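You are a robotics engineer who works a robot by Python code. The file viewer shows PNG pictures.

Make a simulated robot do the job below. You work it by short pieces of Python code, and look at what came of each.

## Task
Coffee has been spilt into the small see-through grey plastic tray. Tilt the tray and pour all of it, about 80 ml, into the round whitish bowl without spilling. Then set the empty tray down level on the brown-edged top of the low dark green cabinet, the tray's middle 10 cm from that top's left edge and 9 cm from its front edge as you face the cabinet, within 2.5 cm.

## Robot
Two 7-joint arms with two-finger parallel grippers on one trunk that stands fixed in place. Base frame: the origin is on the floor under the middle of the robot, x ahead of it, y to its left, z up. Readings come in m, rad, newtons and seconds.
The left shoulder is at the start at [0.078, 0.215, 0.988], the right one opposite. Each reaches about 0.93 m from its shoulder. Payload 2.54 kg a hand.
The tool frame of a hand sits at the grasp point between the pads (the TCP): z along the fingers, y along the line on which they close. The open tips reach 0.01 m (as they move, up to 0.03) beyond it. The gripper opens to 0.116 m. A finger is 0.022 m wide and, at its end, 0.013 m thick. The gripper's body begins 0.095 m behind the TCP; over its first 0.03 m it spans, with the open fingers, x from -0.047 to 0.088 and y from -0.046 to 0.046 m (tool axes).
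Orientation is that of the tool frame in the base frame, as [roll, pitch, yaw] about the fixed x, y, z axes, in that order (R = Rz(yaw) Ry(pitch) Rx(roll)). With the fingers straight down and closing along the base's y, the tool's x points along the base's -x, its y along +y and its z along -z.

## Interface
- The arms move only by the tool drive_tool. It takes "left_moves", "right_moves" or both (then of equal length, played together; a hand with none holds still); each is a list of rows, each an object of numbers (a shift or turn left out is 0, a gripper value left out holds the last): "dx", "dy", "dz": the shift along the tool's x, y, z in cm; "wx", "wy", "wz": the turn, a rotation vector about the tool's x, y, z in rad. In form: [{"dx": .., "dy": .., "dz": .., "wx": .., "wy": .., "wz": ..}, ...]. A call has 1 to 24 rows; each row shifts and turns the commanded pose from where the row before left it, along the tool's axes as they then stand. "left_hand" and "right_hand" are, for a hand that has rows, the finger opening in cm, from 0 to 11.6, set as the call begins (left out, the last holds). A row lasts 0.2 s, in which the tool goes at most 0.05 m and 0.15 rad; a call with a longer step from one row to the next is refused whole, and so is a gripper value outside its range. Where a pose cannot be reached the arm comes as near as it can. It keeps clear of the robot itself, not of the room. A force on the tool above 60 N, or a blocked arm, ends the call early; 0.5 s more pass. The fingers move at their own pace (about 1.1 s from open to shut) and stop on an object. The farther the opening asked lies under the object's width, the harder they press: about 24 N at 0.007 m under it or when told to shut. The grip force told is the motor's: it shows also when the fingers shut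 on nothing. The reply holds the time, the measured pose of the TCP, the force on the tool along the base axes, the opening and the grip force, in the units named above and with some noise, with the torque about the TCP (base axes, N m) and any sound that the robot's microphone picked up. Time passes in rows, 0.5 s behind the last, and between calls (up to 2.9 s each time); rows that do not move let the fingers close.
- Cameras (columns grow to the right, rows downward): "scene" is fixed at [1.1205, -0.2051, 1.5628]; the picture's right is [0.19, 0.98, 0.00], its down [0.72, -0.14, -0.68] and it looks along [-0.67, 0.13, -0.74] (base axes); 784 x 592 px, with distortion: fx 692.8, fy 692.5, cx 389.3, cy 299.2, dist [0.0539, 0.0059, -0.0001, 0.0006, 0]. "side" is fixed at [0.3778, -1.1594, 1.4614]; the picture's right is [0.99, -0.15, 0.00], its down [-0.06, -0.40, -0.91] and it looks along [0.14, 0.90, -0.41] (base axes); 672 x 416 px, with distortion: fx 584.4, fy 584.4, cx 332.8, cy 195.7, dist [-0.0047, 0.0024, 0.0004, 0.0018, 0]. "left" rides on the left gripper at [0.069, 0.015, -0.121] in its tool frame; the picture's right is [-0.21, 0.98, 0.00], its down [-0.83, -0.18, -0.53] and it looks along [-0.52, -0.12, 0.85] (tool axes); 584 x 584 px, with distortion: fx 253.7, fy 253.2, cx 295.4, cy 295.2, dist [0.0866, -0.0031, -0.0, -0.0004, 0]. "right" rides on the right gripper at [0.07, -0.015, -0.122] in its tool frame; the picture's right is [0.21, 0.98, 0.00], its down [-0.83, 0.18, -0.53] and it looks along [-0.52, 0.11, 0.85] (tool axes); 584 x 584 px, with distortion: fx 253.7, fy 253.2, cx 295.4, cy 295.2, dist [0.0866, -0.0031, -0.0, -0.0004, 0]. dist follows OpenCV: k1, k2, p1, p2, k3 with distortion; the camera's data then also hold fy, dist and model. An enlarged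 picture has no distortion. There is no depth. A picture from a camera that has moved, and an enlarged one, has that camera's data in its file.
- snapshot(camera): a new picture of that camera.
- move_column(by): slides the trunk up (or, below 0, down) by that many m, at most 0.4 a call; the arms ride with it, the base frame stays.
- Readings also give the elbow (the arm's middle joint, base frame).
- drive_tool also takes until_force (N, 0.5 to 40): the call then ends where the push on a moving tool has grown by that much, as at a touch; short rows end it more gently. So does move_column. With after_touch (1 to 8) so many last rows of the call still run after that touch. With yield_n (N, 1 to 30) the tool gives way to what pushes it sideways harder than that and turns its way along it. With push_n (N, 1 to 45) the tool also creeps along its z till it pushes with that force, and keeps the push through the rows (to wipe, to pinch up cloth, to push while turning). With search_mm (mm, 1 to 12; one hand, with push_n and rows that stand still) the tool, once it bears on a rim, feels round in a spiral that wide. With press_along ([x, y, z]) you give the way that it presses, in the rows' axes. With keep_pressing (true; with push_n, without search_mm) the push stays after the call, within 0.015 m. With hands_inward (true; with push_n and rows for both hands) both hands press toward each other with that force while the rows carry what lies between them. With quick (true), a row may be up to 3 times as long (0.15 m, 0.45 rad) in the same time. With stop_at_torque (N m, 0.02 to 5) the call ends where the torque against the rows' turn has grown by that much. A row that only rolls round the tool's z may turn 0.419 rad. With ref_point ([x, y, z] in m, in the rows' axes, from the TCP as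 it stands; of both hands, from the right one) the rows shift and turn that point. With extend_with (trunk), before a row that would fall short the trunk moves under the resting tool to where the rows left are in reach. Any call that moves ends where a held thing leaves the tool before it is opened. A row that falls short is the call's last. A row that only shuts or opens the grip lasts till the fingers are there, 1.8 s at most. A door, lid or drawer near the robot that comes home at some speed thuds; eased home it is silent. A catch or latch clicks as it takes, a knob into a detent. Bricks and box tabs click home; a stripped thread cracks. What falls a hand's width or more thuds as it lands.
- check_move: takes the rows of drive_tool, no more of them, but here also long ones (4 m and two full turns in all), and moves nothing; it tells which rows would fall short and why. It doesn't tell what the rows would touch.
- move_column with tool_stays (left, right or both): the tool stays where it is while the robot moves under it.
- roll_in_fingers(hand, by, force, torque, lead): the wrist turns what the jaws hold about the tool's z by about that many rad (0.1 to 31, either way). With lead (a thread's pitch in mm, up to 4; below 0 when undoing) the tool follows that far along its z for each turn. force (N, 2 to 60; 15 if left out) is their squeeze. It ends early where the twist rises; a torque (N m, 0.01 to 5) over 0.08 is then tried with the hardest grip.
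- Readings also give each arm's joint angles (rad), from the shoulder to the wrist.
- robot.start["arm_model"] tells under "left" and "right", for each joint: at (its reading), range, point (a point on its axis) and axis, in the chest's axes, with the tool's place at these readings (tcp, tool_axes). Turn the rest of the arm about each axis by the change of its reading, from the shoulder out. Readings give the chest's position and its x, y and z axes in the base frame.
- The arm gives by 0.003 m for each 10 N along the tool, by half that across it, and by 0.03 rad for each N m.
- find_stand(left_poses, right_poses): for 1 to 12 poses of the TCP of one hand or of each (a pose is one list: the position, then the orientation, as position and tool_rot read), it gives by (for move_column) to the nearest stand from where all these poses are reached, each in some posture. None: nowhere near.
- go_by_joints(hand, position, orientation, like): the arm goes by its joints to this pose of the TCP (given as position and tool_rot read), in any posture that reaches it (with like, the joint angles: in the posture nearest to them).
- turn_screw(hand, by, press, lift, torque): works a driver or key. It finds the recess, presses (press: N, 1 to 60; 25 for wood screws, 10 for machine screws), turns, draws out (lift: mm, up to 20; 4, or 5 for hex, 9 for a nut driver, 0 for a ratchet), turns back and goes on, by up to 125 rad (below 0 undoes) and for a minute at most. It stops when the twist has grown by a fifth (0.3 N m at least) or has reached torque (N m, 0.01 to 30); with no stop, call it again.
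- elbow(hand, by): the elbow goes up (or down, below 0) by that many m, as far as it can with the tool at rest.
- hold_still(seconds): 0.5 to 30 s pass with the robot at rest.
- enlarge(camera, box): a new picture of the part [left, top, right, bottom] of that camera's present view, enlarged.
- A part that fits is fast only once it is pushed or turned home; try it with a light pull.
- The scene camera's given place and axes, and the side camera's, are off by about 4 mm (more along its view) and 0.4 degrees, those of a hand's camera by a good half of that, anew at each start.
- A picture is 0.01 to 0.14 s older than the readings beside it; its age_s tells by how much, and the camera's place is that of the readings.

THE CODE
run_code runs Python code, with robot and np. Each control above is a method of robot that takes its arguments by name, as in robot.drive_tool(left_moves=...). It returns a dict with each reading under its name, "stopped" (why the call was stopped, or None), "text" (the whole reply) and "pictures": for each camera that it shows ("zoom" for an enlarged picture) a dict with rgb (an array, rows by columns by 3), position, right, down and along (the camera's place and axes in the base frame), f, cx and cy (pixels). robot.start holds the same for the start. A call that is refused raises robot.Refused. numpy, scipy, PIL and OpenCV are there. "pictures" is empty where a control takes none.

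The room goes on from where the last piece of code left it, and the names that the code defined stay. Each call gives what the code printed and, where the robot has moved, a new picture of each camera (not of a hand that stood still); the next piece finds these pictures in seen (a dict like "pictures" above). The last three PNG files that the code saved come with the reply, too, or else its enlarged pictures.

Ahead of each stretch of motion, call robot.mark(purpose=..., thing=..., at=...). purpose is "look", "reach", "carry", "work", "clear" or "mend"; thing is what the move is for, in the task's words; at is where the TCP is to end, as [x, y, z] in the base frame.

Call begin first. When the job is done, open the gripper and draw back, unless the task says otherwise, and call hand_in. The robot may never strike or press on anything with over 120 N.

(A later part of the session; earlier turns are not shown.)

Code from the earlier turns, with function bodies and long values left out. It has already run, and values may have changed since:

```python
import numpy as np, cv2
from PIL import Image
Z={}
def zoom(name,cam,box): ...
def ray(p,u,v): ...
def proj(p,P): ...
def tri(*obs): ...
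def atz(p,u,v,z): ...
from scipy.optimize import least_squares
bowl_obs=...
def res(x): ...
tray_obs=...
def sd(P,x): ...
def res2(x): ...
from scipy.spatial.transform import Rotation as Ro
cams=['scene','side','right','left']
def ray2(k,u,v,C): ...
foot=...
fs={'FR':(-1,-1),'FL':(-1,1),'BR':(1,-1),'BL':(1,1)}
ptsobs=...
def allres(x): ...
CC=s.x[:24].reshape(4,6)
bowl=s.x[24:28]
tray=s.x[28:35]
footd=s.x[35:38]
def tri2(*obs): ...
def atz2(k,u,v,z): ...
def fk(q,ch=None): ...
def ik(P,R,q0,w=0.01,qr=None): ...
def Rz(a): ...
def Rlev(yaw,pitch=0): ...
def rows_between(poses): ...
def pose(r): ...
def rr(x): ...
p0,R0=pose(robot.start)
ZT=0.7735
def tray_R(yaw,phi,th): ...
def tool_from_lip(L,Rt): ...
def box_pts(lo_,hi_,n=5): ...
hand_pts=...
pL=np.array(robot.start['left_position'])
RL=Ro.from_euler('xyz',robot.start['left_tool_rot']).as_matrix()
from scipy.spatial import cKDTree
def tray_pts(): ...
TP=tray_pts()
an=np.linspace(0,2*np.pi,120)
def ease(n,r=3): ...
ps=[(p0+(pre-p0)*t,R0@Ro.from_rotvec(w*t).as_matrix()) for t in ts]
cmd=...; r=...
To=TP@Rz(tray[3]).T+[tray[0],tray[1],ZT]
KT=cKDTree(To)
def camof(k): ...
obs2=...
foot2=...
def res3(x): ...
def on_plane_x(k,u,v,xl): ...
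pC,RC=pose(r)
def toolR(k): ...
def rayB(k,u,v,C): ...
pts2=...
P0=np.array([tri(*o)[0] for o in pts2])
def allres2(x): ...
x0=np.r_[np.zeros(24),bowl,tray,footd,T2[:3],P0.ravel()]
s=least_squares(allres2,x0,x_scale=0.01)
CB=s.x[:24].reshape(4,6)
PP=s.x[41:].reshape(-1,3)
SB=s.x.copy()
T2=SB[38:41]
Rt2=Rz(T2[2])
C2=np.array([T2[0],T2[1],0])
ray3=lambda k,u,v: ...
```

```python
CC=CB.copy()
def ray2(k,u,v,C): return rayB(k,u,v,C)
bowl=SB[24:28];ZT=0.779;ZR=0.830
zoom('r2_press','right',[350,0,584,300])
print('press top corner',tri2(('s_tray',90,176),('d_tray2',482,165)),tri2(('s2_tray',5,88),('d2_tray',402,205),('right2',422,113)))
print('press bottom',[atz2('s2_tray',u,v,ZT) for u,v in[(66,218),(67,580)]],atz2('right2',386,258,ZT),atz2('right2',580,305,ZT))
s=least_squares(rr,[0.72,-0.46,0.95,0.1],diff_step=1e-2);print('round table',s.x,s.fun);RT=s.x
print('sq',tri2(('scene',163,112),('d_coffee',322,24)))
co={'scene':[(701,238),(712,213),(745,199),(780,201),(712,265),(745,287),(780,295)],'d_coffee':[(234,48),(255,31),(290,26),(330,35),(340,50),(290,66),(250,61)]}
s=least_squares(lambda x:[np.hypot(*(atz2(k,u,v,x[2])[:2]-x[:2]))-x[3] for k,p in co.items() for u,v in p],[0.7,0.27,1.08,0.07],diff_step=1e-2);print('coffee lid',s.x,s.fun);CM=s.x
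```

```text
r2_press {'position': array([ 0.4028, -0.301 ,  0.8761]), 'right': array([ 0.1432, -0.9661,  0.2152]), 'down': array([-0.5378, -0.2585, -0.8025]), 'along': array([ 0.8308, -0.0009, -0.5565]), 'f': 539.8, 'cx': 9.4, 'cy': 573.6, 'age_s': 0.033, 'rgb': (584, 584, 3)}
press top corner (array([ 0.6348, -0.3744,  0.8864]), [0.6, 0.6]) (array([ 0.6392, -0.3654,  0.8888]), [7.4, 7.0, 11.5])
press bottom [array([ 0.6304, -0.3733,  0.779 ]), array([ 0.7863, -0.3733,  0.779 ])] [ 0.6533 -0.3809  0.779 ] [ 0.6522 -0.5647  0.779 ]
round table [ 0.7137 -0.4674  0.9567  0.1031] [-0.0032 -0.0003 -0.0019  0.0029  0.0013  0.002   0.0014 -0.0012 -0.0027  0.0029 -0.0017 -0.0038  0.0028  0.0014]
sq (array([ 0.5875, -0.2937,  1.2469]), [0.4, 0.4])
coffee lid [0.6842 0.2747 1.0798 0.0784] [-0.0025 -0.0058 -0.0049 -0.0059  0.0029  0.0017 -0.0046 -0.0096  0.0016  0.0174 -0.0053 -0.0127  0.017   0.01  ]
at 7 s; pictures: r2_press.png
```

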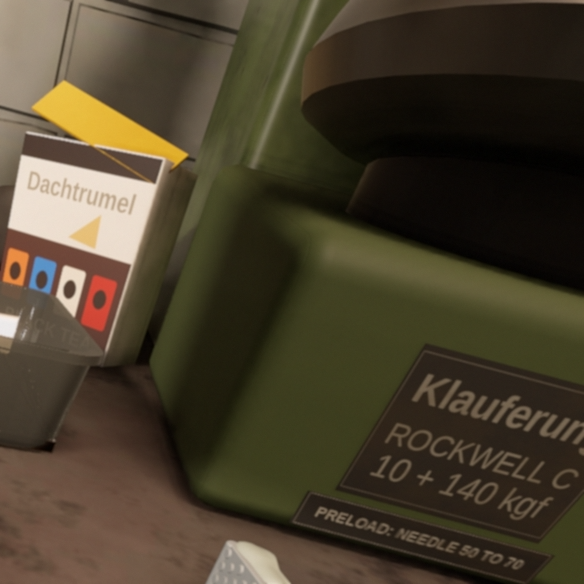

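```python
def cyl(r_,z0,z1,n=16,m=4):
    a=np.linspace(0,2*np.pi,n,endpoint=False);return np.vstack([np.c_[r_*np.cos(a),r_*np.sin(a),np.full(n,z)] for z in np.linspace(z0,z1,m)])
def hand_model(wd):
    ext=0.019 if wd<0.06 else 0
    P=[box_pts([-0.027,-0.046,-0.152],[0.027,0.046,-0.095],6),box_pts([-0.047,-0.024,-0.14],[-0.027,0.024,-0.097],3),box_pts([0.052,-0.033,-0.152],[0.088,0.003,-0.115],3),cyl(0.036,-0.2,-0.15),cyl(0.058,-0.275,-0.2)]
    for s_ in(1,-1):
        P.append(box_pts([-0.014,s_*wd/2,-0.075+ext],[0.014,s_*(wd/2+0.022),-0.012+ext],4));P.append(box_pts([-0.011,s_*wd/2,-0.012+ext],[0.011,s_*(wd/2+0.013),0.01+ext],3))
    return np.vstack(P)
def dbox(P,a,b): return np.linalg.norm(np.maximum(np.maximum(np.array(a)-P,P-np.array(b)),0),axis=1).min()
def dcyl(P,c,r_,z0,z1): return np.hypot(np.maximum(np.hypot(P[:,0]-c[0],P[:,1]-c[1])-r_,0),np.maximum(np.maximum(z0-P[:,2],P[:,2]-z1),0)).min()
KL=cKDTree(hand_model(0.116)@RL.T+pL)
def clear(P):
    return dict(base=dbox(P,[0.63,-0.6,0.7],[1,-0.372,0.89]),round=dcyl(P,RT,0.106,0.92,0.96),sq=dbox(P,[0.587,-0.55,1.225],[0.84,-0.293,1.25]),box=dbox(P,[0.783,-0.13,0.7],[0.95,0.07,0.85]),coffee=min(dcyl(P,CM,0.088,0.7,1.1),dbox(P,[0.58,0.205,0.82],[0.63,0.25,0.95])),left=KL.query(P)[0].min(),top=dbox(P,[0.53,-0.9,0.6],[1,0.5,ZT]))
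def fmt(d): return ' '.join(f'{k} {v*100:.1f}' for k,v in d.items())
C2=np.array([T2[0],T2[1],ZT])
def grasp_in_tray(s_,p,lean):
    R=Ro.from_rotvec([lean,0,0]).as_matrix()@Rlev(0,p)
    tip=0.028*np.sin(p)+0.011*np.cos(p)
    h=0.0215+tip
    return np.array([s_,-(0.0585-(0.051-h)*np.tan(lean)),h]),R
HM=hand_model(0.034)
for s_ in(-0.052,-0.04,-0.02):
  for p in(35,45,55):
    for ln in(4,8):
        g,R=grasp_in_tray(s_,np.radians(p),np.radians(ln));P=(HM@R.T+g)@Rt2.T+C2
        c=clear(P)
        print(s_,p,ln,g,'front edge gap',round(s_+0.083-0.014/np.sin(np.radians(p))-(0.051-g[2])/np.tan(np.radians(p)),3),'base %.1f round %.1f'%(c['base']*100,c['round']*100))
```

```text
-0.052 35 4 [-0.052  -0.0582  0.0466] front edge gap 0.0 base 1.0 round 3.2
-0.052 35 8 [-0.052  -0.0579  0.0466] front edge gap 0.0 base 0.6 round 3.1
-0.052 45 4 [-0.052  -0.0584  0.0491] front edge gap 0.009 base 0.8 round 1.9
-0.052 45 8 [-0.052  -0.0582  0.0491] front edge gap 0.009 base 0.5 round 1.5
-0.052 55 4 [-0.052  -0.0585  0.0507] front edge gap 0.014 base 1.1 round 1.0
-0.052 55 8 [-0.052  -0.0585  0.0507] front edge gap 0.014 base 0.7 round 0.5
-0.04 35 4 [-0.04   -0.0582  0.0466] front edge gap 0.012 base 0.2 round 2.7
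-0.04 35 8 [-0.04   -0.0579  0.0466] front edge gap 0.012 base 0.0 round 2.5
-0.04 45 4 [-0.04   -0.0584  0.0491] front edge gap 0.021 base 0.2 round 1.4
-0.04 45 8 [-0.04   -0.0582  0.0491] front edge gap 0.021 base 0.0 round 1.0
-0.04 55 4 [-0.04   -0.0585  0.0507] front edge gap 0.026 base 0.5 round 0.7
-0.04 55 8 [-0.04   -0.0585  0.0507] front edge gap 0.026 base 0.1 round 0.1
-0.02 35 4 [-0.02   -0.0582  0.0466] front edge gap 0.032 base 0.2 round 1.9
-0.02 35 8 [-0.02   -0.0579  0.0466] front edge gap 0.032 base 0.0 round 1.7
-0.02 45 4 [-0.02   -0.0584  0.0491] front edge gap 0.041 base 0.2 round 0.8
-0.02 45 8 [-0.02   -0.0582  0.0491] front edge gap 0.041 base 0.0 round 0.3
-0.02 55 4 [-0.02   -0.0585  0.0507] front edge gap 0.046 base 0.4 round 0.4
-0.02 55 8 [-0.02   -0.0585  0.0507] front edge gap 0.046 base 0.1 round 0.0
at 7 s; pictures: none, as the robot has not moved
```

```python
PIT=np.radians(40);LEAN=np.radians(7)
g,_=grasp_in_tray(-0.04,PIT,LEAN);g[1]*=-1
tcp_in_tray=g;Rtool_in_tray=Ro.from_rotvec([-LEAN,0,0]).as_matrix()@Rlev(0,PIT)
lip_in_tray=np.array([0.081,0.053,0.051])
G2=C2+Rt2@g;RG2=Rt2@Rtool_in_tray;pre2=G2-RG2[:,2]*0.07
print(g,G2,pre2,fmt(clear(HM@RG2.T+G2)))
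KB=cKDTree(np.c_[bowl[0]+bowl[3]*np.cos(an),bowl[1]+bowl[3]*np.sin(an),np.full(120,bowl[2])])
HC=hand_model(0.006)
qn=np.array(r['right_joint angles'])
for yaw0,yaw1,phi,py in[(45,85,45,10),(55,95,45,10),(45,80,52,10)]:
    ph=np.radians(phi)
    ps=[(pC,RC),(pre2,RG2),(G2,RG2),(G2+[0,0.0,0.06],RG2)]
    print(yaw0,yaw1,phi)
    for th,z in[(0,0.925),(25,0.90),(40,0.885),(55,0.877),(75,0.87),(102,0.87),(50,0.895),(0,0.935)]:
        yw=np.radians(yaw0+(yaw1-yaw0)*th/102);L=np.array([bowl[0],bowl[1],z]);Rt=tray_R(yw,ph,np.radians(th))
        p,R=tool_from_lip(L,Rt);ps.append((p,R));T=(TP-lip_in_tray)@Rt.T+L;H=HC@R.T+p
        print('  ',th,p,fmt(clear(np.vstack([T,H]))),'bowl %.1f %.1f'%(KB.query(T)[0].min()*100,KB.query(H)[0].min()*100))
    Pl=np.array([0.623,-0.236,ZT]);Rp=Rz(np.radians(py))
    ps+= [(Pl+Rp@(tcp_in_tray+d_),Rp@Rtool_in_tray) for d_ in ([0,0,0.04],[0,0,0],[-0.04,0,0.06],[-0.05,0,0.12])]
    print(robot.check_move(right_moves=rows_between(ps))['text'])
    q=qn.copy()
    for (pa,Ra),(pb,Rb) in zip(ps[:-1],ps[1:]):
        ww=Ro.from_matrix(Ra.T@Rb).as_rotvec()
        for t in np.linspace(0,1,8)[1:]:
            q,e=ik(pa+(pb-pa)*t,Ra@Ro.from_rotvec(ww*t).as_matrix(),q)
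        print('     ',q.round(2),round(e,3),'elbow',fk(q)[2][3].round(2))
```

```text
[-0.04    0.0581  0.0479] [ 0.6635 -0.1926  0.8269] [ 0.6099 -0.1983  0.8716] base 12.9 round 14.2 sq 21.5 box 10.1 coffee 33.8 left 24.0 top 1.7
45 85 45
   0 [ 0.5693 -0.074   0.9219] base 18.2 round 18.3 sq 18.1 box 5.7 coffee 16.8 left 12.7 top 9.5 bowl 2.6 5.6
   25 [ 0.5835 -0.0817  0.9318] base 19.0 round 18.1 sq 16.6 box 5.2 coffee 16.9 left 9.5 top 7.6 bowl 2.3 6.2
   40 [ 0.5902 -0.0785  0.9353] base 21.4 round 19.3 sq 19.2 box 5.4 coffee 17.1 left 7.5 top 6.8 bowl 2.1 6.1
   55 [ 0.5938 -0.0709  0.9424] base 24.6 round 22.2 sq 22.8 box 6.3 coffee 17.3 left 5.9 top 7.0 bowl 2.4 6.4
   75 [ 0.5927 -0.0569  0.9483] base 26.9 round 26.4 sq 27.2 box 7.6 coffee 15.9 left 6.3 top 7.9 bowl 2.7 6.8
   102 [ 0.5812 -0.0386  0.9508] base 30.8 round 29.8 sq 30.9 box 9.6 coffee 11.2 left 8.0 top 7.9 bowl 4.3 7.5
   50 [ 0.593  -0.0738  0.9558] base 24.3 round 21.3 sq 20.9 box 7.3 coffee 17.2 left 5.5 top 8.5 bowl 3.5 7.8
   0 [ 0.5693 -0.074   0.9319] base 18.4 round 18.3 sq 17.5 box 6.2 coffee 16.8 left 12.3 top 10.5 bowl 3.6 6.4
every row is in reach
      [ 0.61  0.25 -0.13  2.19 -2.84  1.86  0.06] 0.0 elbow [ 0.29 -0.3   0.72]
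      [ 0.59  0.3  -0.22  2.01 -2.84  1.63  0.1 ] 0.0 elbow [ 0.28 -0.31  0.72]
      [ 0.74  0.29 -0.21  2.   -2.81  1.77  0.1 ] 0.0 elbow [ 0.32 -0.31  0.75]
      [ 0.78  0.2  -0.2   2.16 -2.39  1.91 -0.08] 0.0 elbow [ 0.34 -0.28  0.76]
      [ 1.05  0.35 -0.48  2.02 -2.3   1.99 -0.24] 0.0 elbow [ 0.38 -0.33  0.84]
      [ 1.2   0.41 -0.69  1.98 -2.3   1.99 -0.35] 0.0 elbow [ 0.39 -0.34  0.88]
      [ 1.34  0.42 -0.89  1.98 -2.33  1.99 -0.46] 0.0 elbow [ 0.4  -0.34  0.92]
      [ 1.46  0.41 -1.12  2.02 -2.45  1.99 -0.61] 0.0 elbow [ 0.41 -0.34  0.96]
      [ 1.56  0.4  -1.43  2.16 -2.74  1.97 -0.78] 0.0 elbow [ 0.41 -0.33  0.99]
      [ 1.36  0.43 -0.85  1.95 -2.25  1.98 -0.4 ] 0.0 elbow [ 0.4  -0.35  0.93]
      [ 0.91  0.49 -0.41  2.15 -2.17  1.69  0.14] 0.0 elbow [ 0.34 -0.37  0.81]
      [ 0.69  0.62 -0.42  2.31 -2.62  1.78  0.52] 0.0 elbow [ 0.28 -0.41  0.78]
      [ 0.58  0.64 -0.44  2.31 -2.69  1.67  0.52] 0.0 elbow [ 0.25 -0.42  0.76]
      [ 0.7   0.64 -0.36  2.43 -2.55  1.89  0.56] 0.0 elbow [ 0.28 -0.42  0.78]
      [ 0.95  0.7  -0.4   2.4  -2.34  1.99  0.67] 0.0 elbow [ 0.31 -0.43  0.84]
55 95 45
   0 [ 0.5849 -0.0882  0.9219] base 17.8 round 17.0 sq 13.9 box 4.6 coffee 16.8 left 14.9 top 9.5 bowl 2.6 5.6
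   25 [ 0.6002 -0.0934  0.9318] base 19.2 round 17.7 sq 12.3 box 4.4 coffee 17.0 left 11.7 top 7.6 bowl 2.3 6.2
   40 [ 0.6062 -0.0891  0.9353] base 21.8 round 19.4 sq 15.0 box 4.9 coffee 17.2 left 9.7 top 6.8 bowl 2.1 6.1
   55 [ 0.6085 -0.0809  0.9424] base 23.6 round 22.4 sq 19.2 box 5.9 coffee 17.1 left 8.0 top 7.0 bowl 2.4 6.4
   75 [ 0.605  -0.0674  0.9483] base 25.9 round 24.9 sq 24.5 box 7.3 coffee 14.4 left 8.7 top 7.9 bowl 2.7 6.8
   102 [ 0.5904 -0.0514  0.9508] base 29.6 round 28.3 sq 30.3 box 9.3 coffee 10.2 left 8.5 top 7.9 bowl 4.3 7.5
   50 [ 0.6082 -0.084   0.9558] base 23.5 round 21.6 sq 17.2 box 6.9 coffee 17.3 left 7.8 top 8.5 bowl 3.5 7.8
   0 [ 0.5849 -0.0882  0.9319] base 18.0 round 17.0 sq 13.3 box 5.2 coffee 16.8 left 14.5 top 10.5 bowl 3.6 6.4
every row is in reach
      [ 0.61  0.25 -0.13  2.19 -2.84  1.86  0.06] 0.0 elbow [ 0.29 -0.3   0.72]
      [ 0.59  0.3  -0.22  2.01 -2.84  1.63  0.1 ] 0.0 elbow [ 0.28 -0.31  0.72]
      [ 0.74  0.29 -0.21  2.   -2.81  1.77  0.1 ] 0.0 elbow [ 0.32 -0.31  0.75]
      [ 0.8   0.24 -0.12  2.04 -2.21  1.87 -0.27] 0.0 elbow [ 0.34 -0.29  0.76]
      [ 1.01  0.31 -0.35  1.94 -2.27  1.98 -0.52] 0.0 elbow [ 0.37 -0.32  0.82]
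      [ 1.1   0.35 -0.51  1.93 -2.33  1.99 -0.66] 0.0 elbow [ 0.38 -0.33  0.85]
      [ 1.17  0.37 -0.66  1.96 -2.42  1.98 -0.8 ] 0.0 elbow [ 0.39 -0.33  0.87]
      [ 1.24  0.4  -0.86  2.06 -2.57  1.94 -0.95] 0.0 elbow [ 0.39 -0.34  0.89]
      [ 1.34  0.52 -1.2   2.24 -2.84  1.79 -1.06] 0.0 elbow [ 0.39 -0.37  0.92]
      [ 1.24  0.41 -0.67  1.93 -2.29  1.95 -0.69] 0.0 elbow [ 0.39 -0.34  0.9 ]
      [ 0.85  0.36 -0.21  2.03 -2.11  1.78 -0.18] 0.0 elbow [ 0.34 -0.33  0.79]
      [ 0.61  0.44 -0.29  2.31 -2.75  1.87  0.33] 0.0 elbow [ 0.28 -0.36  0.74]
      [ 0.49  0.46 -0.3   2.31 -2.8   1.75  0.34] 0.0 elbow [ 0.25 -0.36  0.72]
      [ 0.63  0.47 -0.25  2.43 -2.67  1.99  0.38] 0.0 elbow [ 0.28 -0.37  0.75]
      [ 0.95  0.7  -0.4   2.4  -2.34  1.99  0.67] 0.0 elbow [ 0.31 -0.43  0.84]
45 80 52
   0 [ 0.5693 -0.074   0.9219] base 18.2 round 18.3 sq 18.1 box 5.7 coffee 16.8 left 12.7 top 9.5 bowl 2.6 5.6
   25 [ 0.5811 -0.0813  0.927 ] base 18.9 round 18.1 sq 18.0 box 5.4 coffee 16.9 left 10.0 top 7.6 bowl 2.1 5.8
   40 [ 0.5862 -0.0792  0.9279] base 21.1 round 19.2 sq 20.7 box 5.9 coffee 17.0 left 8.4 top 6.8 bowl 1.9 5.5
   55 [ 0.5886 -0.0737  0.933 ] base 24.0 round 21.8 sq 24.0 box 6.9 coffee 17.3 left 8.0 top 7.0 bowl 2.2 5.7
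   75 [ 0.5871 -0.0632  0.9373] base 25.9 round 25.8 sq 26.9 box 8.1 coffee 16.0 left 9.3 top 7.9 bowl 2.7 5.9
   102 [ 0.5775 -0.0493  0.9396] base 29.1 round 28.6 sq 30.1 box 9.7 coffee 11.4 left 8.4 top 7.9 bowl 4.2 6.6
   50 [ 0.5881 -0.0758  0.947 ] base 23.8 round 21.0 sq 22.2 box 7.8 coffee 17.2 left 7.0 top 8.5 bowl 3.4 7.1
   0 [ 0.5693 -0.074   0.9319] base 18.4 round 18.3 sq 17.5 box 6.2 coffee 16.8 left 12.3 top 10.5 bowl 3.6 6.4
every row is in reach
      [ 0.61  0.25 -0.13  2.19 -2.84  1.86  0.06] 0.0 elbow [ 0.29 -0.3   0.72]
      [ 0.59  0.3  -0.22  2.01 -2.84  1.63  0.1 ] 0.0 elbow [ 0.28 -0.31  0.72]
      [ 0.74  0.29 -0.21  2.   -2.81  1.77  0.1 ] 0.0 elbow [ 0.32 -0.31  0.75]
      [ 0.78  0.2  -0.2   2.16 -2.39  1.91 -0.08] 0.0 elbow [ 0.34 -0.28  0.76]
      [ 0.99  0.32 -0.45  2.08 -2.39  1.99 -0.28] 0.0 elbow [ 0.37 -0.32  0.82]
      [ 1.09  0.38 -0.62  2.07 -2.43  1.99 -0.39] 0.0 elbow [ 0.38 -0.33  0.85]
      [ 1.19  0.4  -0.8   2.08 -2.5   1.99 -0.51] 0.0 elbow [ 0.39 -0.34  0.88]
      [ 1.28  0.42 -1.01  2.14 -2.66  1.97 -0.67] 0.0 elbow [ 0.39 -0.34  0.9 ]
      [ 1.56  0.5  -1.52  2.26 -2.84  1.85 -0.66] 0.0 elbow [ 0.4  -0.37  0.99]
      [ 1.39  0.54 -0.96  2.06 -2.25  1.84 -0.3 ] 0.0 elbow [ 0.38 -0.38  0.94]
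      [ 1.    0.64 -0.56  2.15 -2.08  1.54  0.23] 0.0 elbow [ 0.33 -0.41  0.85]
      [ 0.8   0.78 -0.58  2.31 -2.52  1.68  0.68] 0.0 elbow [ 0.28 -0.45  0.82]
      [ 0.7   0.8  -0.61  2.31 -2.61  1.58  0.69] 0.0 elbow [ 0.25 -0.46  0.81]
      [ 0.81  0.82 -0.52  2.43 -2.44  1.77  0.72] 0.0 elbow [ 0.27 -0.46  0.83]
      [ 0.99  0.77 -0.47  2.4  -2.29  1.93  0.73] 0.0 elbow [ 0.31 -0.45  0.86]
at 7 s; pictures: scene, side
```

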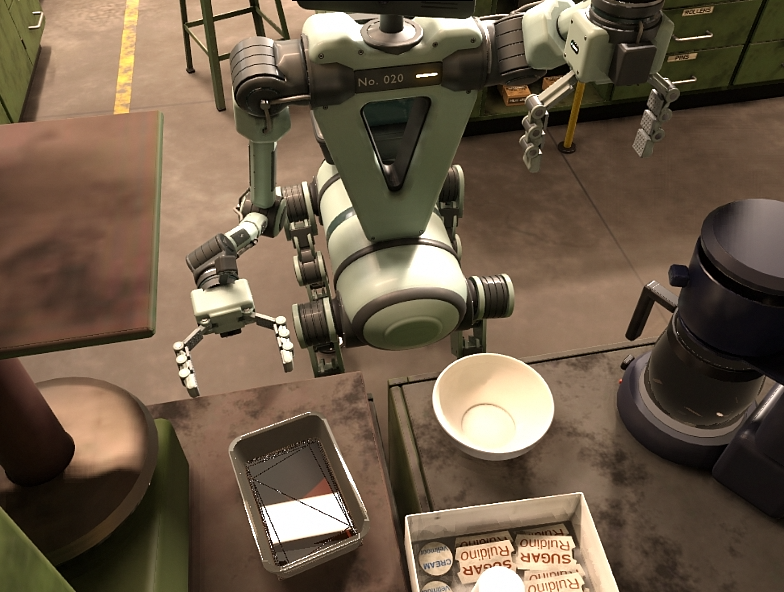

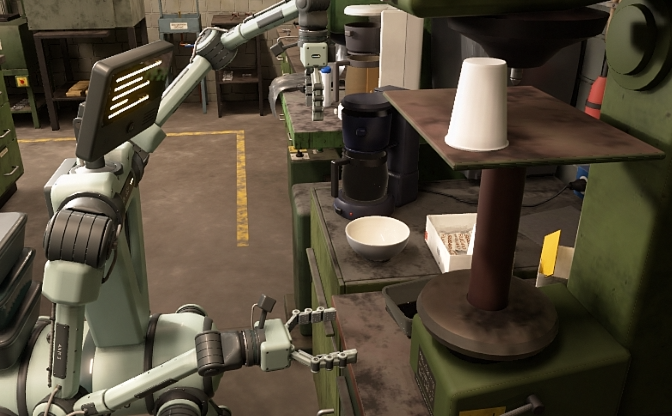

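```python
def bez(P,t):
    P=[np.array(p,float) for p in P]
    while len(P)>1: P=[a+(b-a)*t for a,b in zip(P[:-1],P[1:])]
    return P[0]
def slerp(Ra,Rb,t): return Ra@Ro.from_rotvec(Ro.from_matrix(Ra.T@Rb).as_rotvec()*t).as_matrix()
KT=cKDTree(TP@Rt2.T+C2)
pre2=G2-RG2[:,2]*0.075
pa,Ra=cmd
ps=[(bez([pa,pa+[0.0,0.02,0.06],pre2-RG2[:,2]*0.025,pre2],t),slerp(Ra,RG2,t)) for t in ease(11,3)]
for p,R in ps:
    P=np.vstack([HM,hand_model(0.116)])@R.T+p
    print(p,'tray %.1f'%(KT.query(P)[0].min()*100),fmt(clear(P)))
rows=rows_between(ps)
c=robot.check_move(right_moves=rows)['text'];print(c)
if c.startswith('every'):
    robot.mark(purpose='reach',thing='small see-through grey plastic tray',at=[float(v) for v in pre2])
    r=robot.drive_tool(right_moves=rows,right_hand=3.4);print(r['text'])
    cmd=ps[-1]
```

```text
[ 0.521  -0.2996  0.801 ] tray 8.3 base 8.9 round 14.3 sq 37.5 box 27.3 coffee 43.5 left 39.9 top 0.8
[ 0.5211 -0.2978  0.8059] tray 8.2 base 8.9 round 14.0 sq 36.8 box 27.2 coffee 43.3 left 39.4 top 1.3
[ 0.5227 -0.2924  0.8173] tray 7.7 base 8.7 round 13.2 sq 35.1 box 26.8 coffee 42.7 left 38.3 top 2.4
[ 0.5282 -0.2814  0.8336] tray 6.9 base 8.3 round 12.2 sq 32.5 box 25.7 coffee 41.5 left 36.3 top 3.8
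[ 0.5377 -0.2666  0.849 ] tray 6.0 base 7.9 round 11.4 sq 29.7 box 24.2 coffee 39.8 left 34.0 top 5.1
[ 0.5497 -0.2505  0.8613] tray 4.9 base 7.8 round 10.9 sq 27.2 box 22.5 coffee 38.0 left 31.2 top 6.1
[ 0.5632 -0.2346  0.8706] tray 3.8 base 8.2 round 10.8 sq 25.3 box 20.7 coffee 36.2 left 28.5 top 6.8
[ 0.5769 -0.22    0.8765] tray 2.9 base 8.7 round 10.8 sq 23.5 box 19.0 coffee 34.6 left 26.3 top 7.2
[ 0.5897 -0.2083  0.879 ] tray 2.5 base 9.2 round 10.9 sq 22.3 box 17.6 coffee 33.1 left 24.4 top 7.2
[ 0.5994 -0.2013  0.8781] tray 2.3 base 9.4 round 11.0 sq 21.7 box 16.5 coffee 32.1 left 23.2 top 7.0
[ 0.6044 -0.1991  0.876 ] tray 2.1 base 9.5 round 11.0 sq 21.4 box 16.0 coffee 31.8 left 22.8 top 6.7
[ 0.6061 -0.1988  0.8748] tray 2.0 base 9.5 round 10.9 sq 21.0 box 15.8 coffee 31.7 left 22.6 top 6.5
every row is in reach
time_s: 9.3
left_position: [0.5306, 0.1302, 1.1082]
left_tool_rot: [-3.141, -0.001, -3.14]
left_wrist_force: [0.4, -0.1, 0.5]
left_wrist_torque: [0.0, 0.0, 0.0]
left_gripper_width: 0.1161
left_finger_force: 0.0
left_joint angles: [2.347, 0.464, -1.759, 1.26, 2.192, -1.936, 0.848]
left_elbow: [0.3089, 0.3533, 1.2106]
right_position: [0.6069, -0.1993, 0.8758]
right_tool_rot: [2.946, -0.866, 0.354]
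right_wrist_force: [0.8, 0.1, 0.0]
right_wrist_torque: [0.0, -0.01, 0.0]
right_gripper_width: 0.0338
right_finger_force: 0.0
right_joint angles: [0.642, 0.37, -0.206, 2.196, -2.756, 1.829, 0.183]
right_elbow: [0.2911, -0.3395, 0.735]
right joints allow a turn about the tool's z of: [2.967, -3.84]
trunk travel left (down, up): [-0.225, 0.064]
chest position: [0.0493, 0.0006, 0.9875]
chest axes: [[1.0, 0.0, 0.0], [0.0, 1.0, 0.0], [0.0, 0.0, 1.0]]
at 9 s; pictures: scene, right, side
```

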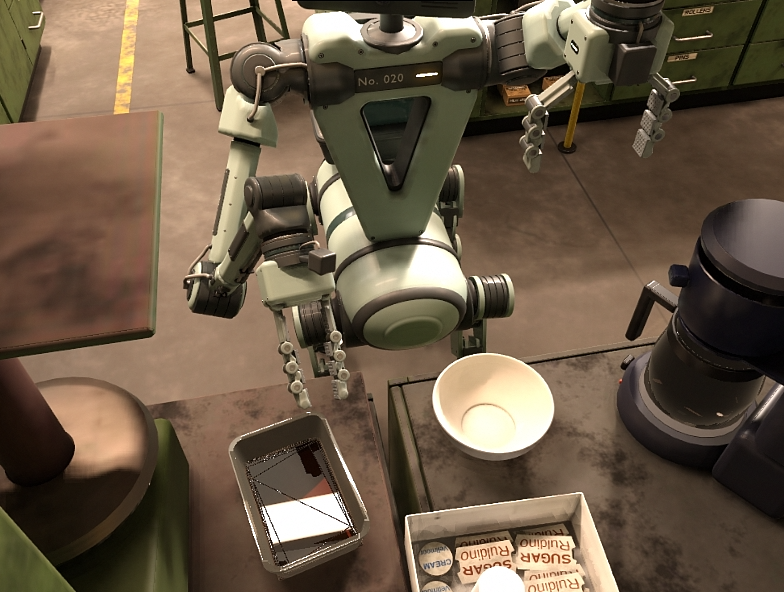

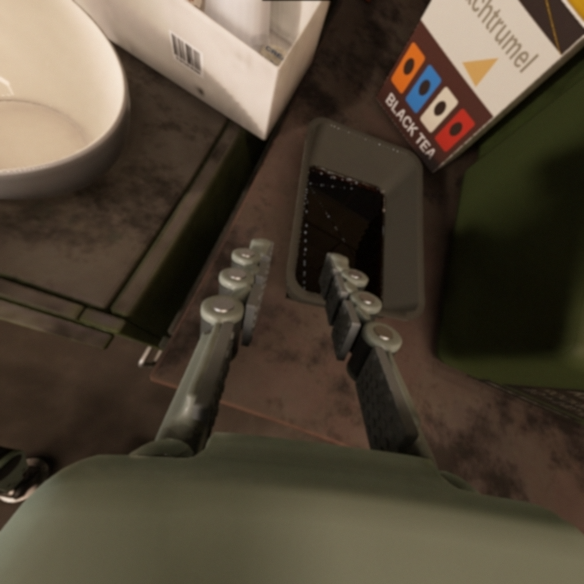

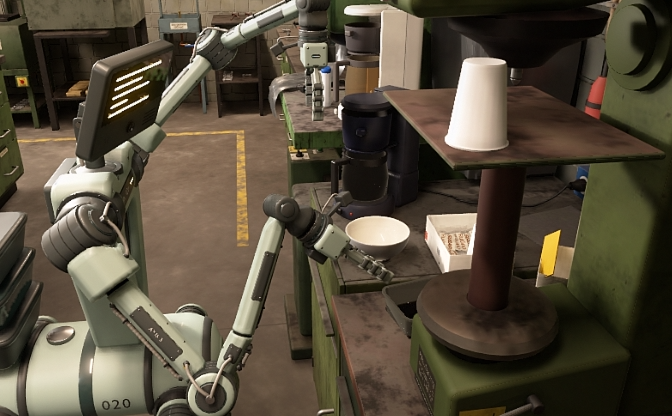

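```python
def rim_pts(hl=0.0893,hw=0.0617,rc=0.0184,z=0.051):
    out=[]
    for (sx,sy,a0) in[(1,1,0),(-1,1,90),(-1,-1,180),(1,-1,270)]:
        for a in np.radians(np.linspace(a0,a0+90,8)): out.append([sx*(hl-rc)+rc*np.cos(a),sy*(hw-rc)+rc*np.sin(a),z])
    return np.array(out)
RIM=rim_pts()
def corr(p,cam,Rtool=None):
    i=cams.index(cam);q=dict(p)
    dt,dr=(Rtool@CB[i,:3],Rtool@CB[i,3:]) if cam=='right' else (CB[i,:3],CB[i,3:])
    q['position']=p['position']+dt
    for k in('right','down','along'): q[k]=Ro.from_rotvec(dr).apply(p[k])
    return q
def overlay(name,p,curves):
    im=np.ascontiguousarray(p['rgb']).copy()
    for P,col in curves:
        uv=proj(p,P)
        if len(uv)>2: cv2.polylines(im,[(uv*16).astype(np.int32)],True,col,1,cv2.LINE_AA,4)
        else:
            for u in uv: cv2.circle(im,tuple((u*16).astype(int)),48,col,1,cv2.LINE_AA,4)
    Image.fromarray(im).save(name+'_o.png')
def enl(name,cam,box):
    p=robot.enlarge(camera=cam,box=box)['pictures']['zoom'];Z[name]=p;return p
pN,RN=pose(r)
BOWL=np.c_[bowl[0]+bowl[3]*np.cos(an),bowl[1]+bowl[3]*np.sin(an),np.full(120,bowl[2])]
cab=np.array([[0.5313,-0.1364,ZT],[0.9,-0.1364,ZT],[0.9,-0.5,ZT],[0.5313,-0.5,ZT]])
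cv_=[(RIM@Rt2.T+C2,(0,255,0)),(G2[None],(255,0,0)),(BOWL,(0,255,255)),(cab,(255,255,0))]
overlay('r3',corr(enl('r3','right',[220,100,450,330]),'right',RN),cv_)
overlay('r3b',corr(enl('r3b','right',[0,0,400,400]),'right',RN),cv_)
overlay('s3',corr(enl('s3','scene',[200,330,560,592]),'scene'),cv_)
```

```text
at 9 s; pictures: r3_o.png, r3b_o.png, s3_o.png
```

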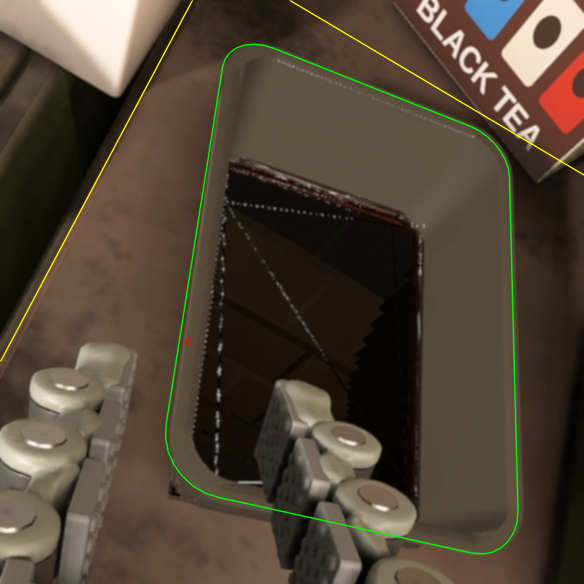

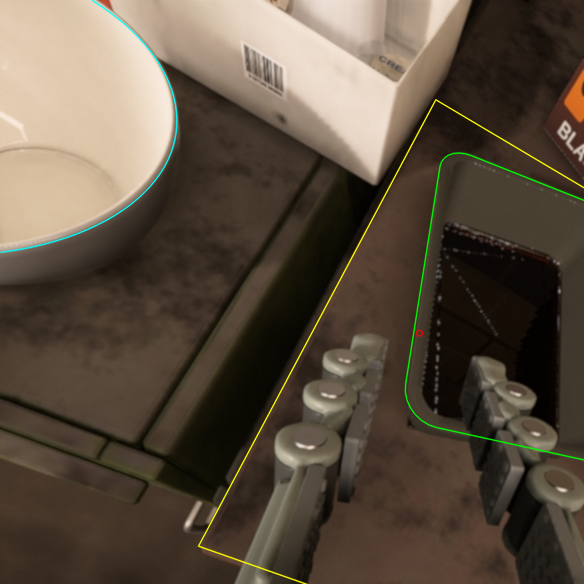

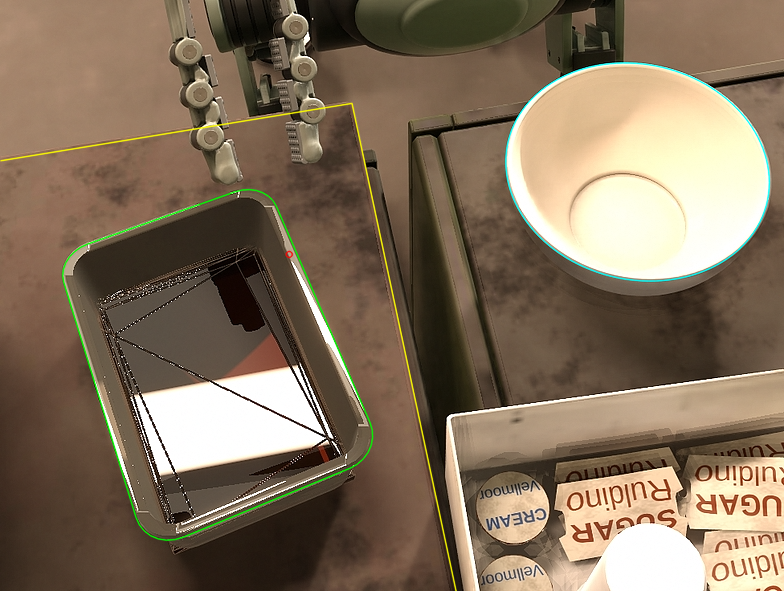

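```python
pa,Ra=cmd
Gt=G2+[-0.0005,0.0004,-0.0007]
ps=[(pa+(Gt-pa)*t,Ra) for t in ease(7,2.5)]
robot.mark(purpose='reach',thing='small see-through grey plastic tray',at=[float(v) for v in Gt])
r=robot.drive_tool(right_moves=rows_between(ps));cmd=ps[-1]
print(r['stopped'],r['right_position'],r['right_wrist_force'])
if r['stopped'] is None and np.linalg.norm(r['right_wrist_force'])<4:
    r=robot.drive_tool(right_moves=[{}],right_hand=0);print(r['text'])
pN,RN=pose(r)
overlay('r4',corr(enl('r4','right',[200,30,560,390]),'right',RN),cv_)
overlay('s4',corr(enl('s4','scene',[200,380,420,592]),'scene'),cv_)
```

```text
None [0.6633, -0.1917, 0.8265] [0.0, -0.8, -0.1]
time_s: 12.0
left_position: [0.5306, 0.1301, 1.1083]
left_tool_rot: [-3.141, 0.0, -3.14]
left_wrist_force: [0.0, 0.3, 0.5]
left_mean force: [-0.25, 0.14, 0.04]
left_wrist_torque: [-0.02, 0.03, -0.02]
left_gripper_width: 0.1161
left_finger_force: 0.0
left_joint angles: [2.347, 0.464, -1.759, 1.26, 2.192, -1.936, 0.848]
left_elbow: [0.3089, 0.3533, 1.2106]
right_position: [0.6633, -0.1915, 0.8267]
right_tool_rot: [2.953, -0.861, 0.349]
right_wrist_force: [0.0, -0.6, 0.5]
right_mean force: [-0.12, 0.16, 0.11]
right_wrist_torque: [0.01, 0.01, 0.0]
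right_gripper_width: 0.0028
right_finger_force: 21.1
right_joint angles: [0.688, 0.548, -0.435, 2.005, -2.677, 1.534, 0.351]
right_elbow: [0.2858, -0.3906, 0.7661]
right joints allow a turn about the tool's z of: [2.793, -4.014]
trunk travel left (down, up): [-0.225, 0.064]
chest position: [0.0493, 0.0006, 0.9877]
chest axes: [[1.0, 0.0, 0.0], [0.0, 1.0, 0.0], [0.0, 0.0, 1.0]]
at 12 s; pictures: scene, right, side, r4_o.png, s4_o.png
```

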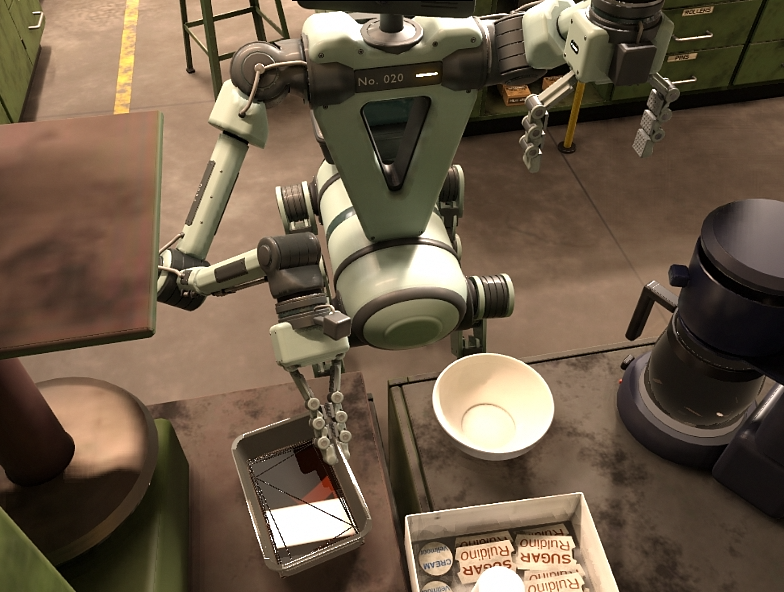

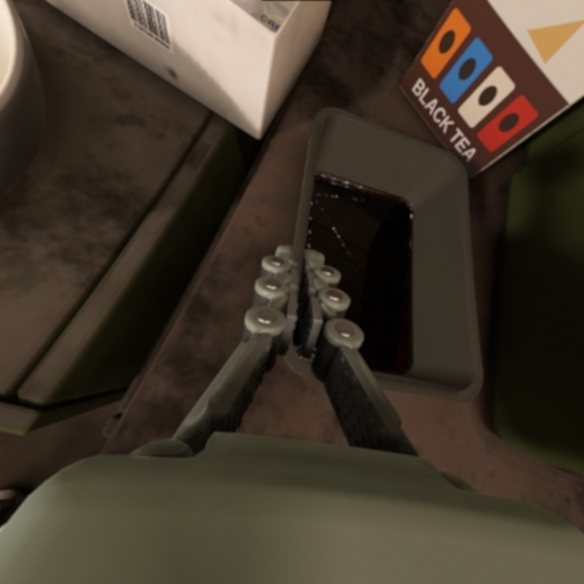

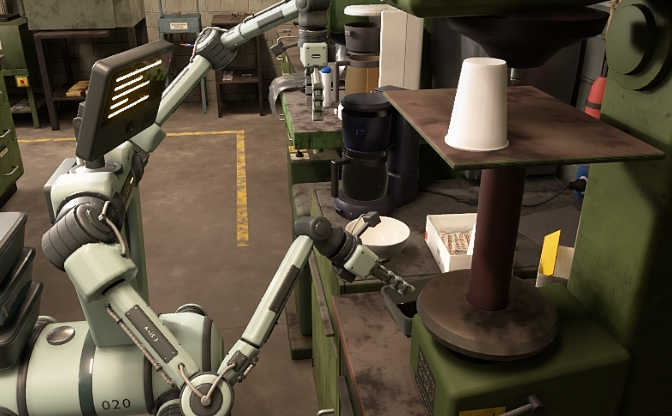

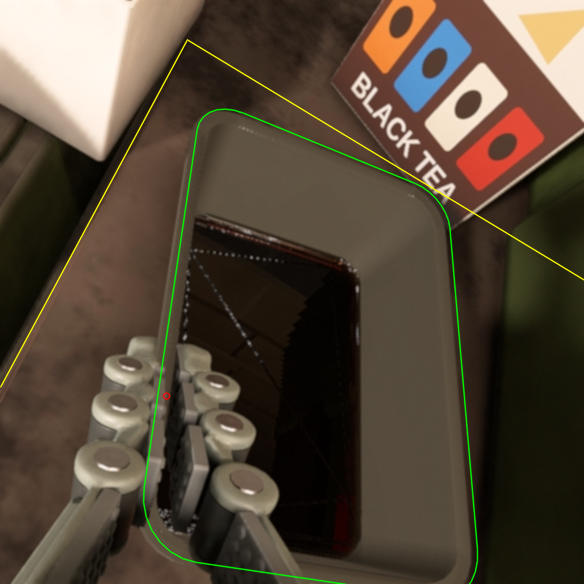

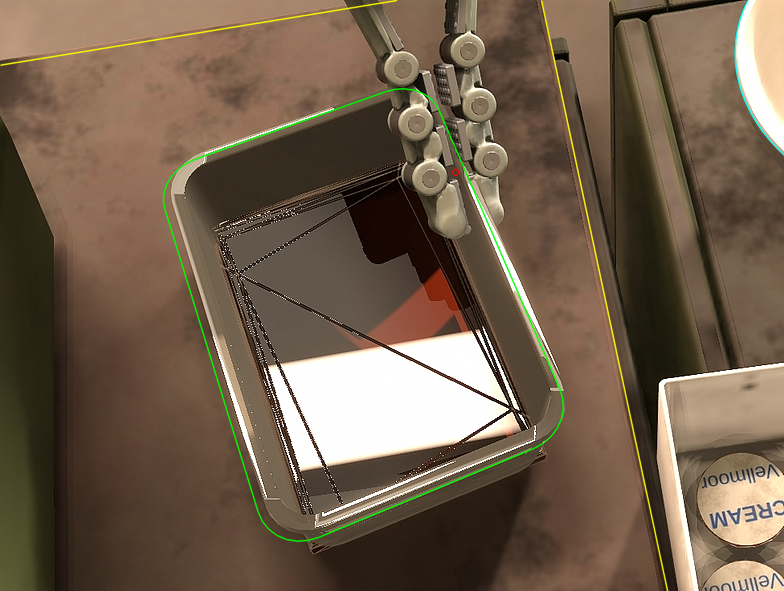

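```python
pa,Ra=cmd
Lt=pa+[-0.02,0.02,0.08]
ps=[(bez([pa,pa+[0,0,0.05],Lt],t),Ra) for t in ease(9,3.5)]
robot.mark(purpose='carry',thing='small see-through grey plastic tray',at=[float(v) for v in Lt])
r=robot.drive_tool(right_moves=rows_between(ps));cmd=ps[-1];print(r['text'])
pN,RN=pose(r)
def tray_world(p,R):
    Rt=R@Rtool_in_tray.T;return p-Rt@tcp_in_tray,Rt
def curves(p,R):
    c,Rt=tray_world(p,R);ft=np.array([[0.0773,0.05,0.003],[-0.0773,0.05,0.003],[-0.0773,-0.05,0.003],[0.0773,-0.05,0.003]])
    return [(RIM@Rt.T+c,(0,255,0)),(ft@Rt.T+c,(255,0,255)),(BOWL,(0,255,255))]
overlay('r5',corr(enl('r5','right',[200,60,560,420]),'right',RN),curves(pN,RN))
overlay('s5',corr(enl('s5','scene',[200,340,440,560]),'scene'),curves(pN,RN))
overlay('d5',corr(enl('d5','side',[340,200,500,330]),'side'),curves(pN,RN))
```

```text
time_s: 14.3
left_position: [0.5307, 0.1301, 1.1082]
left_tool_rot: [-3.141, -0.001, -3.14]
left_wrist_force: [-0.2, 0.5, -0.5]
left_wrist_torque: [0.01, -0.01, 0.04]
left_gripper_width: 0.1161
left_finger_force: 0.1
left_joint angles: [2.347, 0.464, -1.759, 1.258, 2.192, -1.937, 0.848]
left_elbow: [0.3089, 0.3533, 1.2106]
right_position: [0.6456, -0.1717, 0.9065]
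right_tool_rot: [2.953, -0.865, 0.349]
right_wrist_force: [0.4, 0.5, -1.0]
right_wrist_torque: [0.06, 0.06, 0.03]
right_gripper_width: 0.0028
right_finger_force: 21.1
right_joint angles: [0.97, 0.627, -0.59, 2.047, -2.506, 1.667, 0.527]
right_elbow: [0.3278, -0.4101, 0.8412]
right joints allow a turn about the tool's z of: [2.793, -4.014]
trunk travel left (down, up): [-0.225, 0.064]
chest position: [0.0494, 0.0006, 0.9874]
chest axes: [[1.0, 0.0, -0.0001], [0.0, 1.0, 0.0001], [0.0001, -0.0001, 1.0]]
at 14 s; pictures: scene, right, side, r5_o.png, s5_o.png, d5_o.png
```

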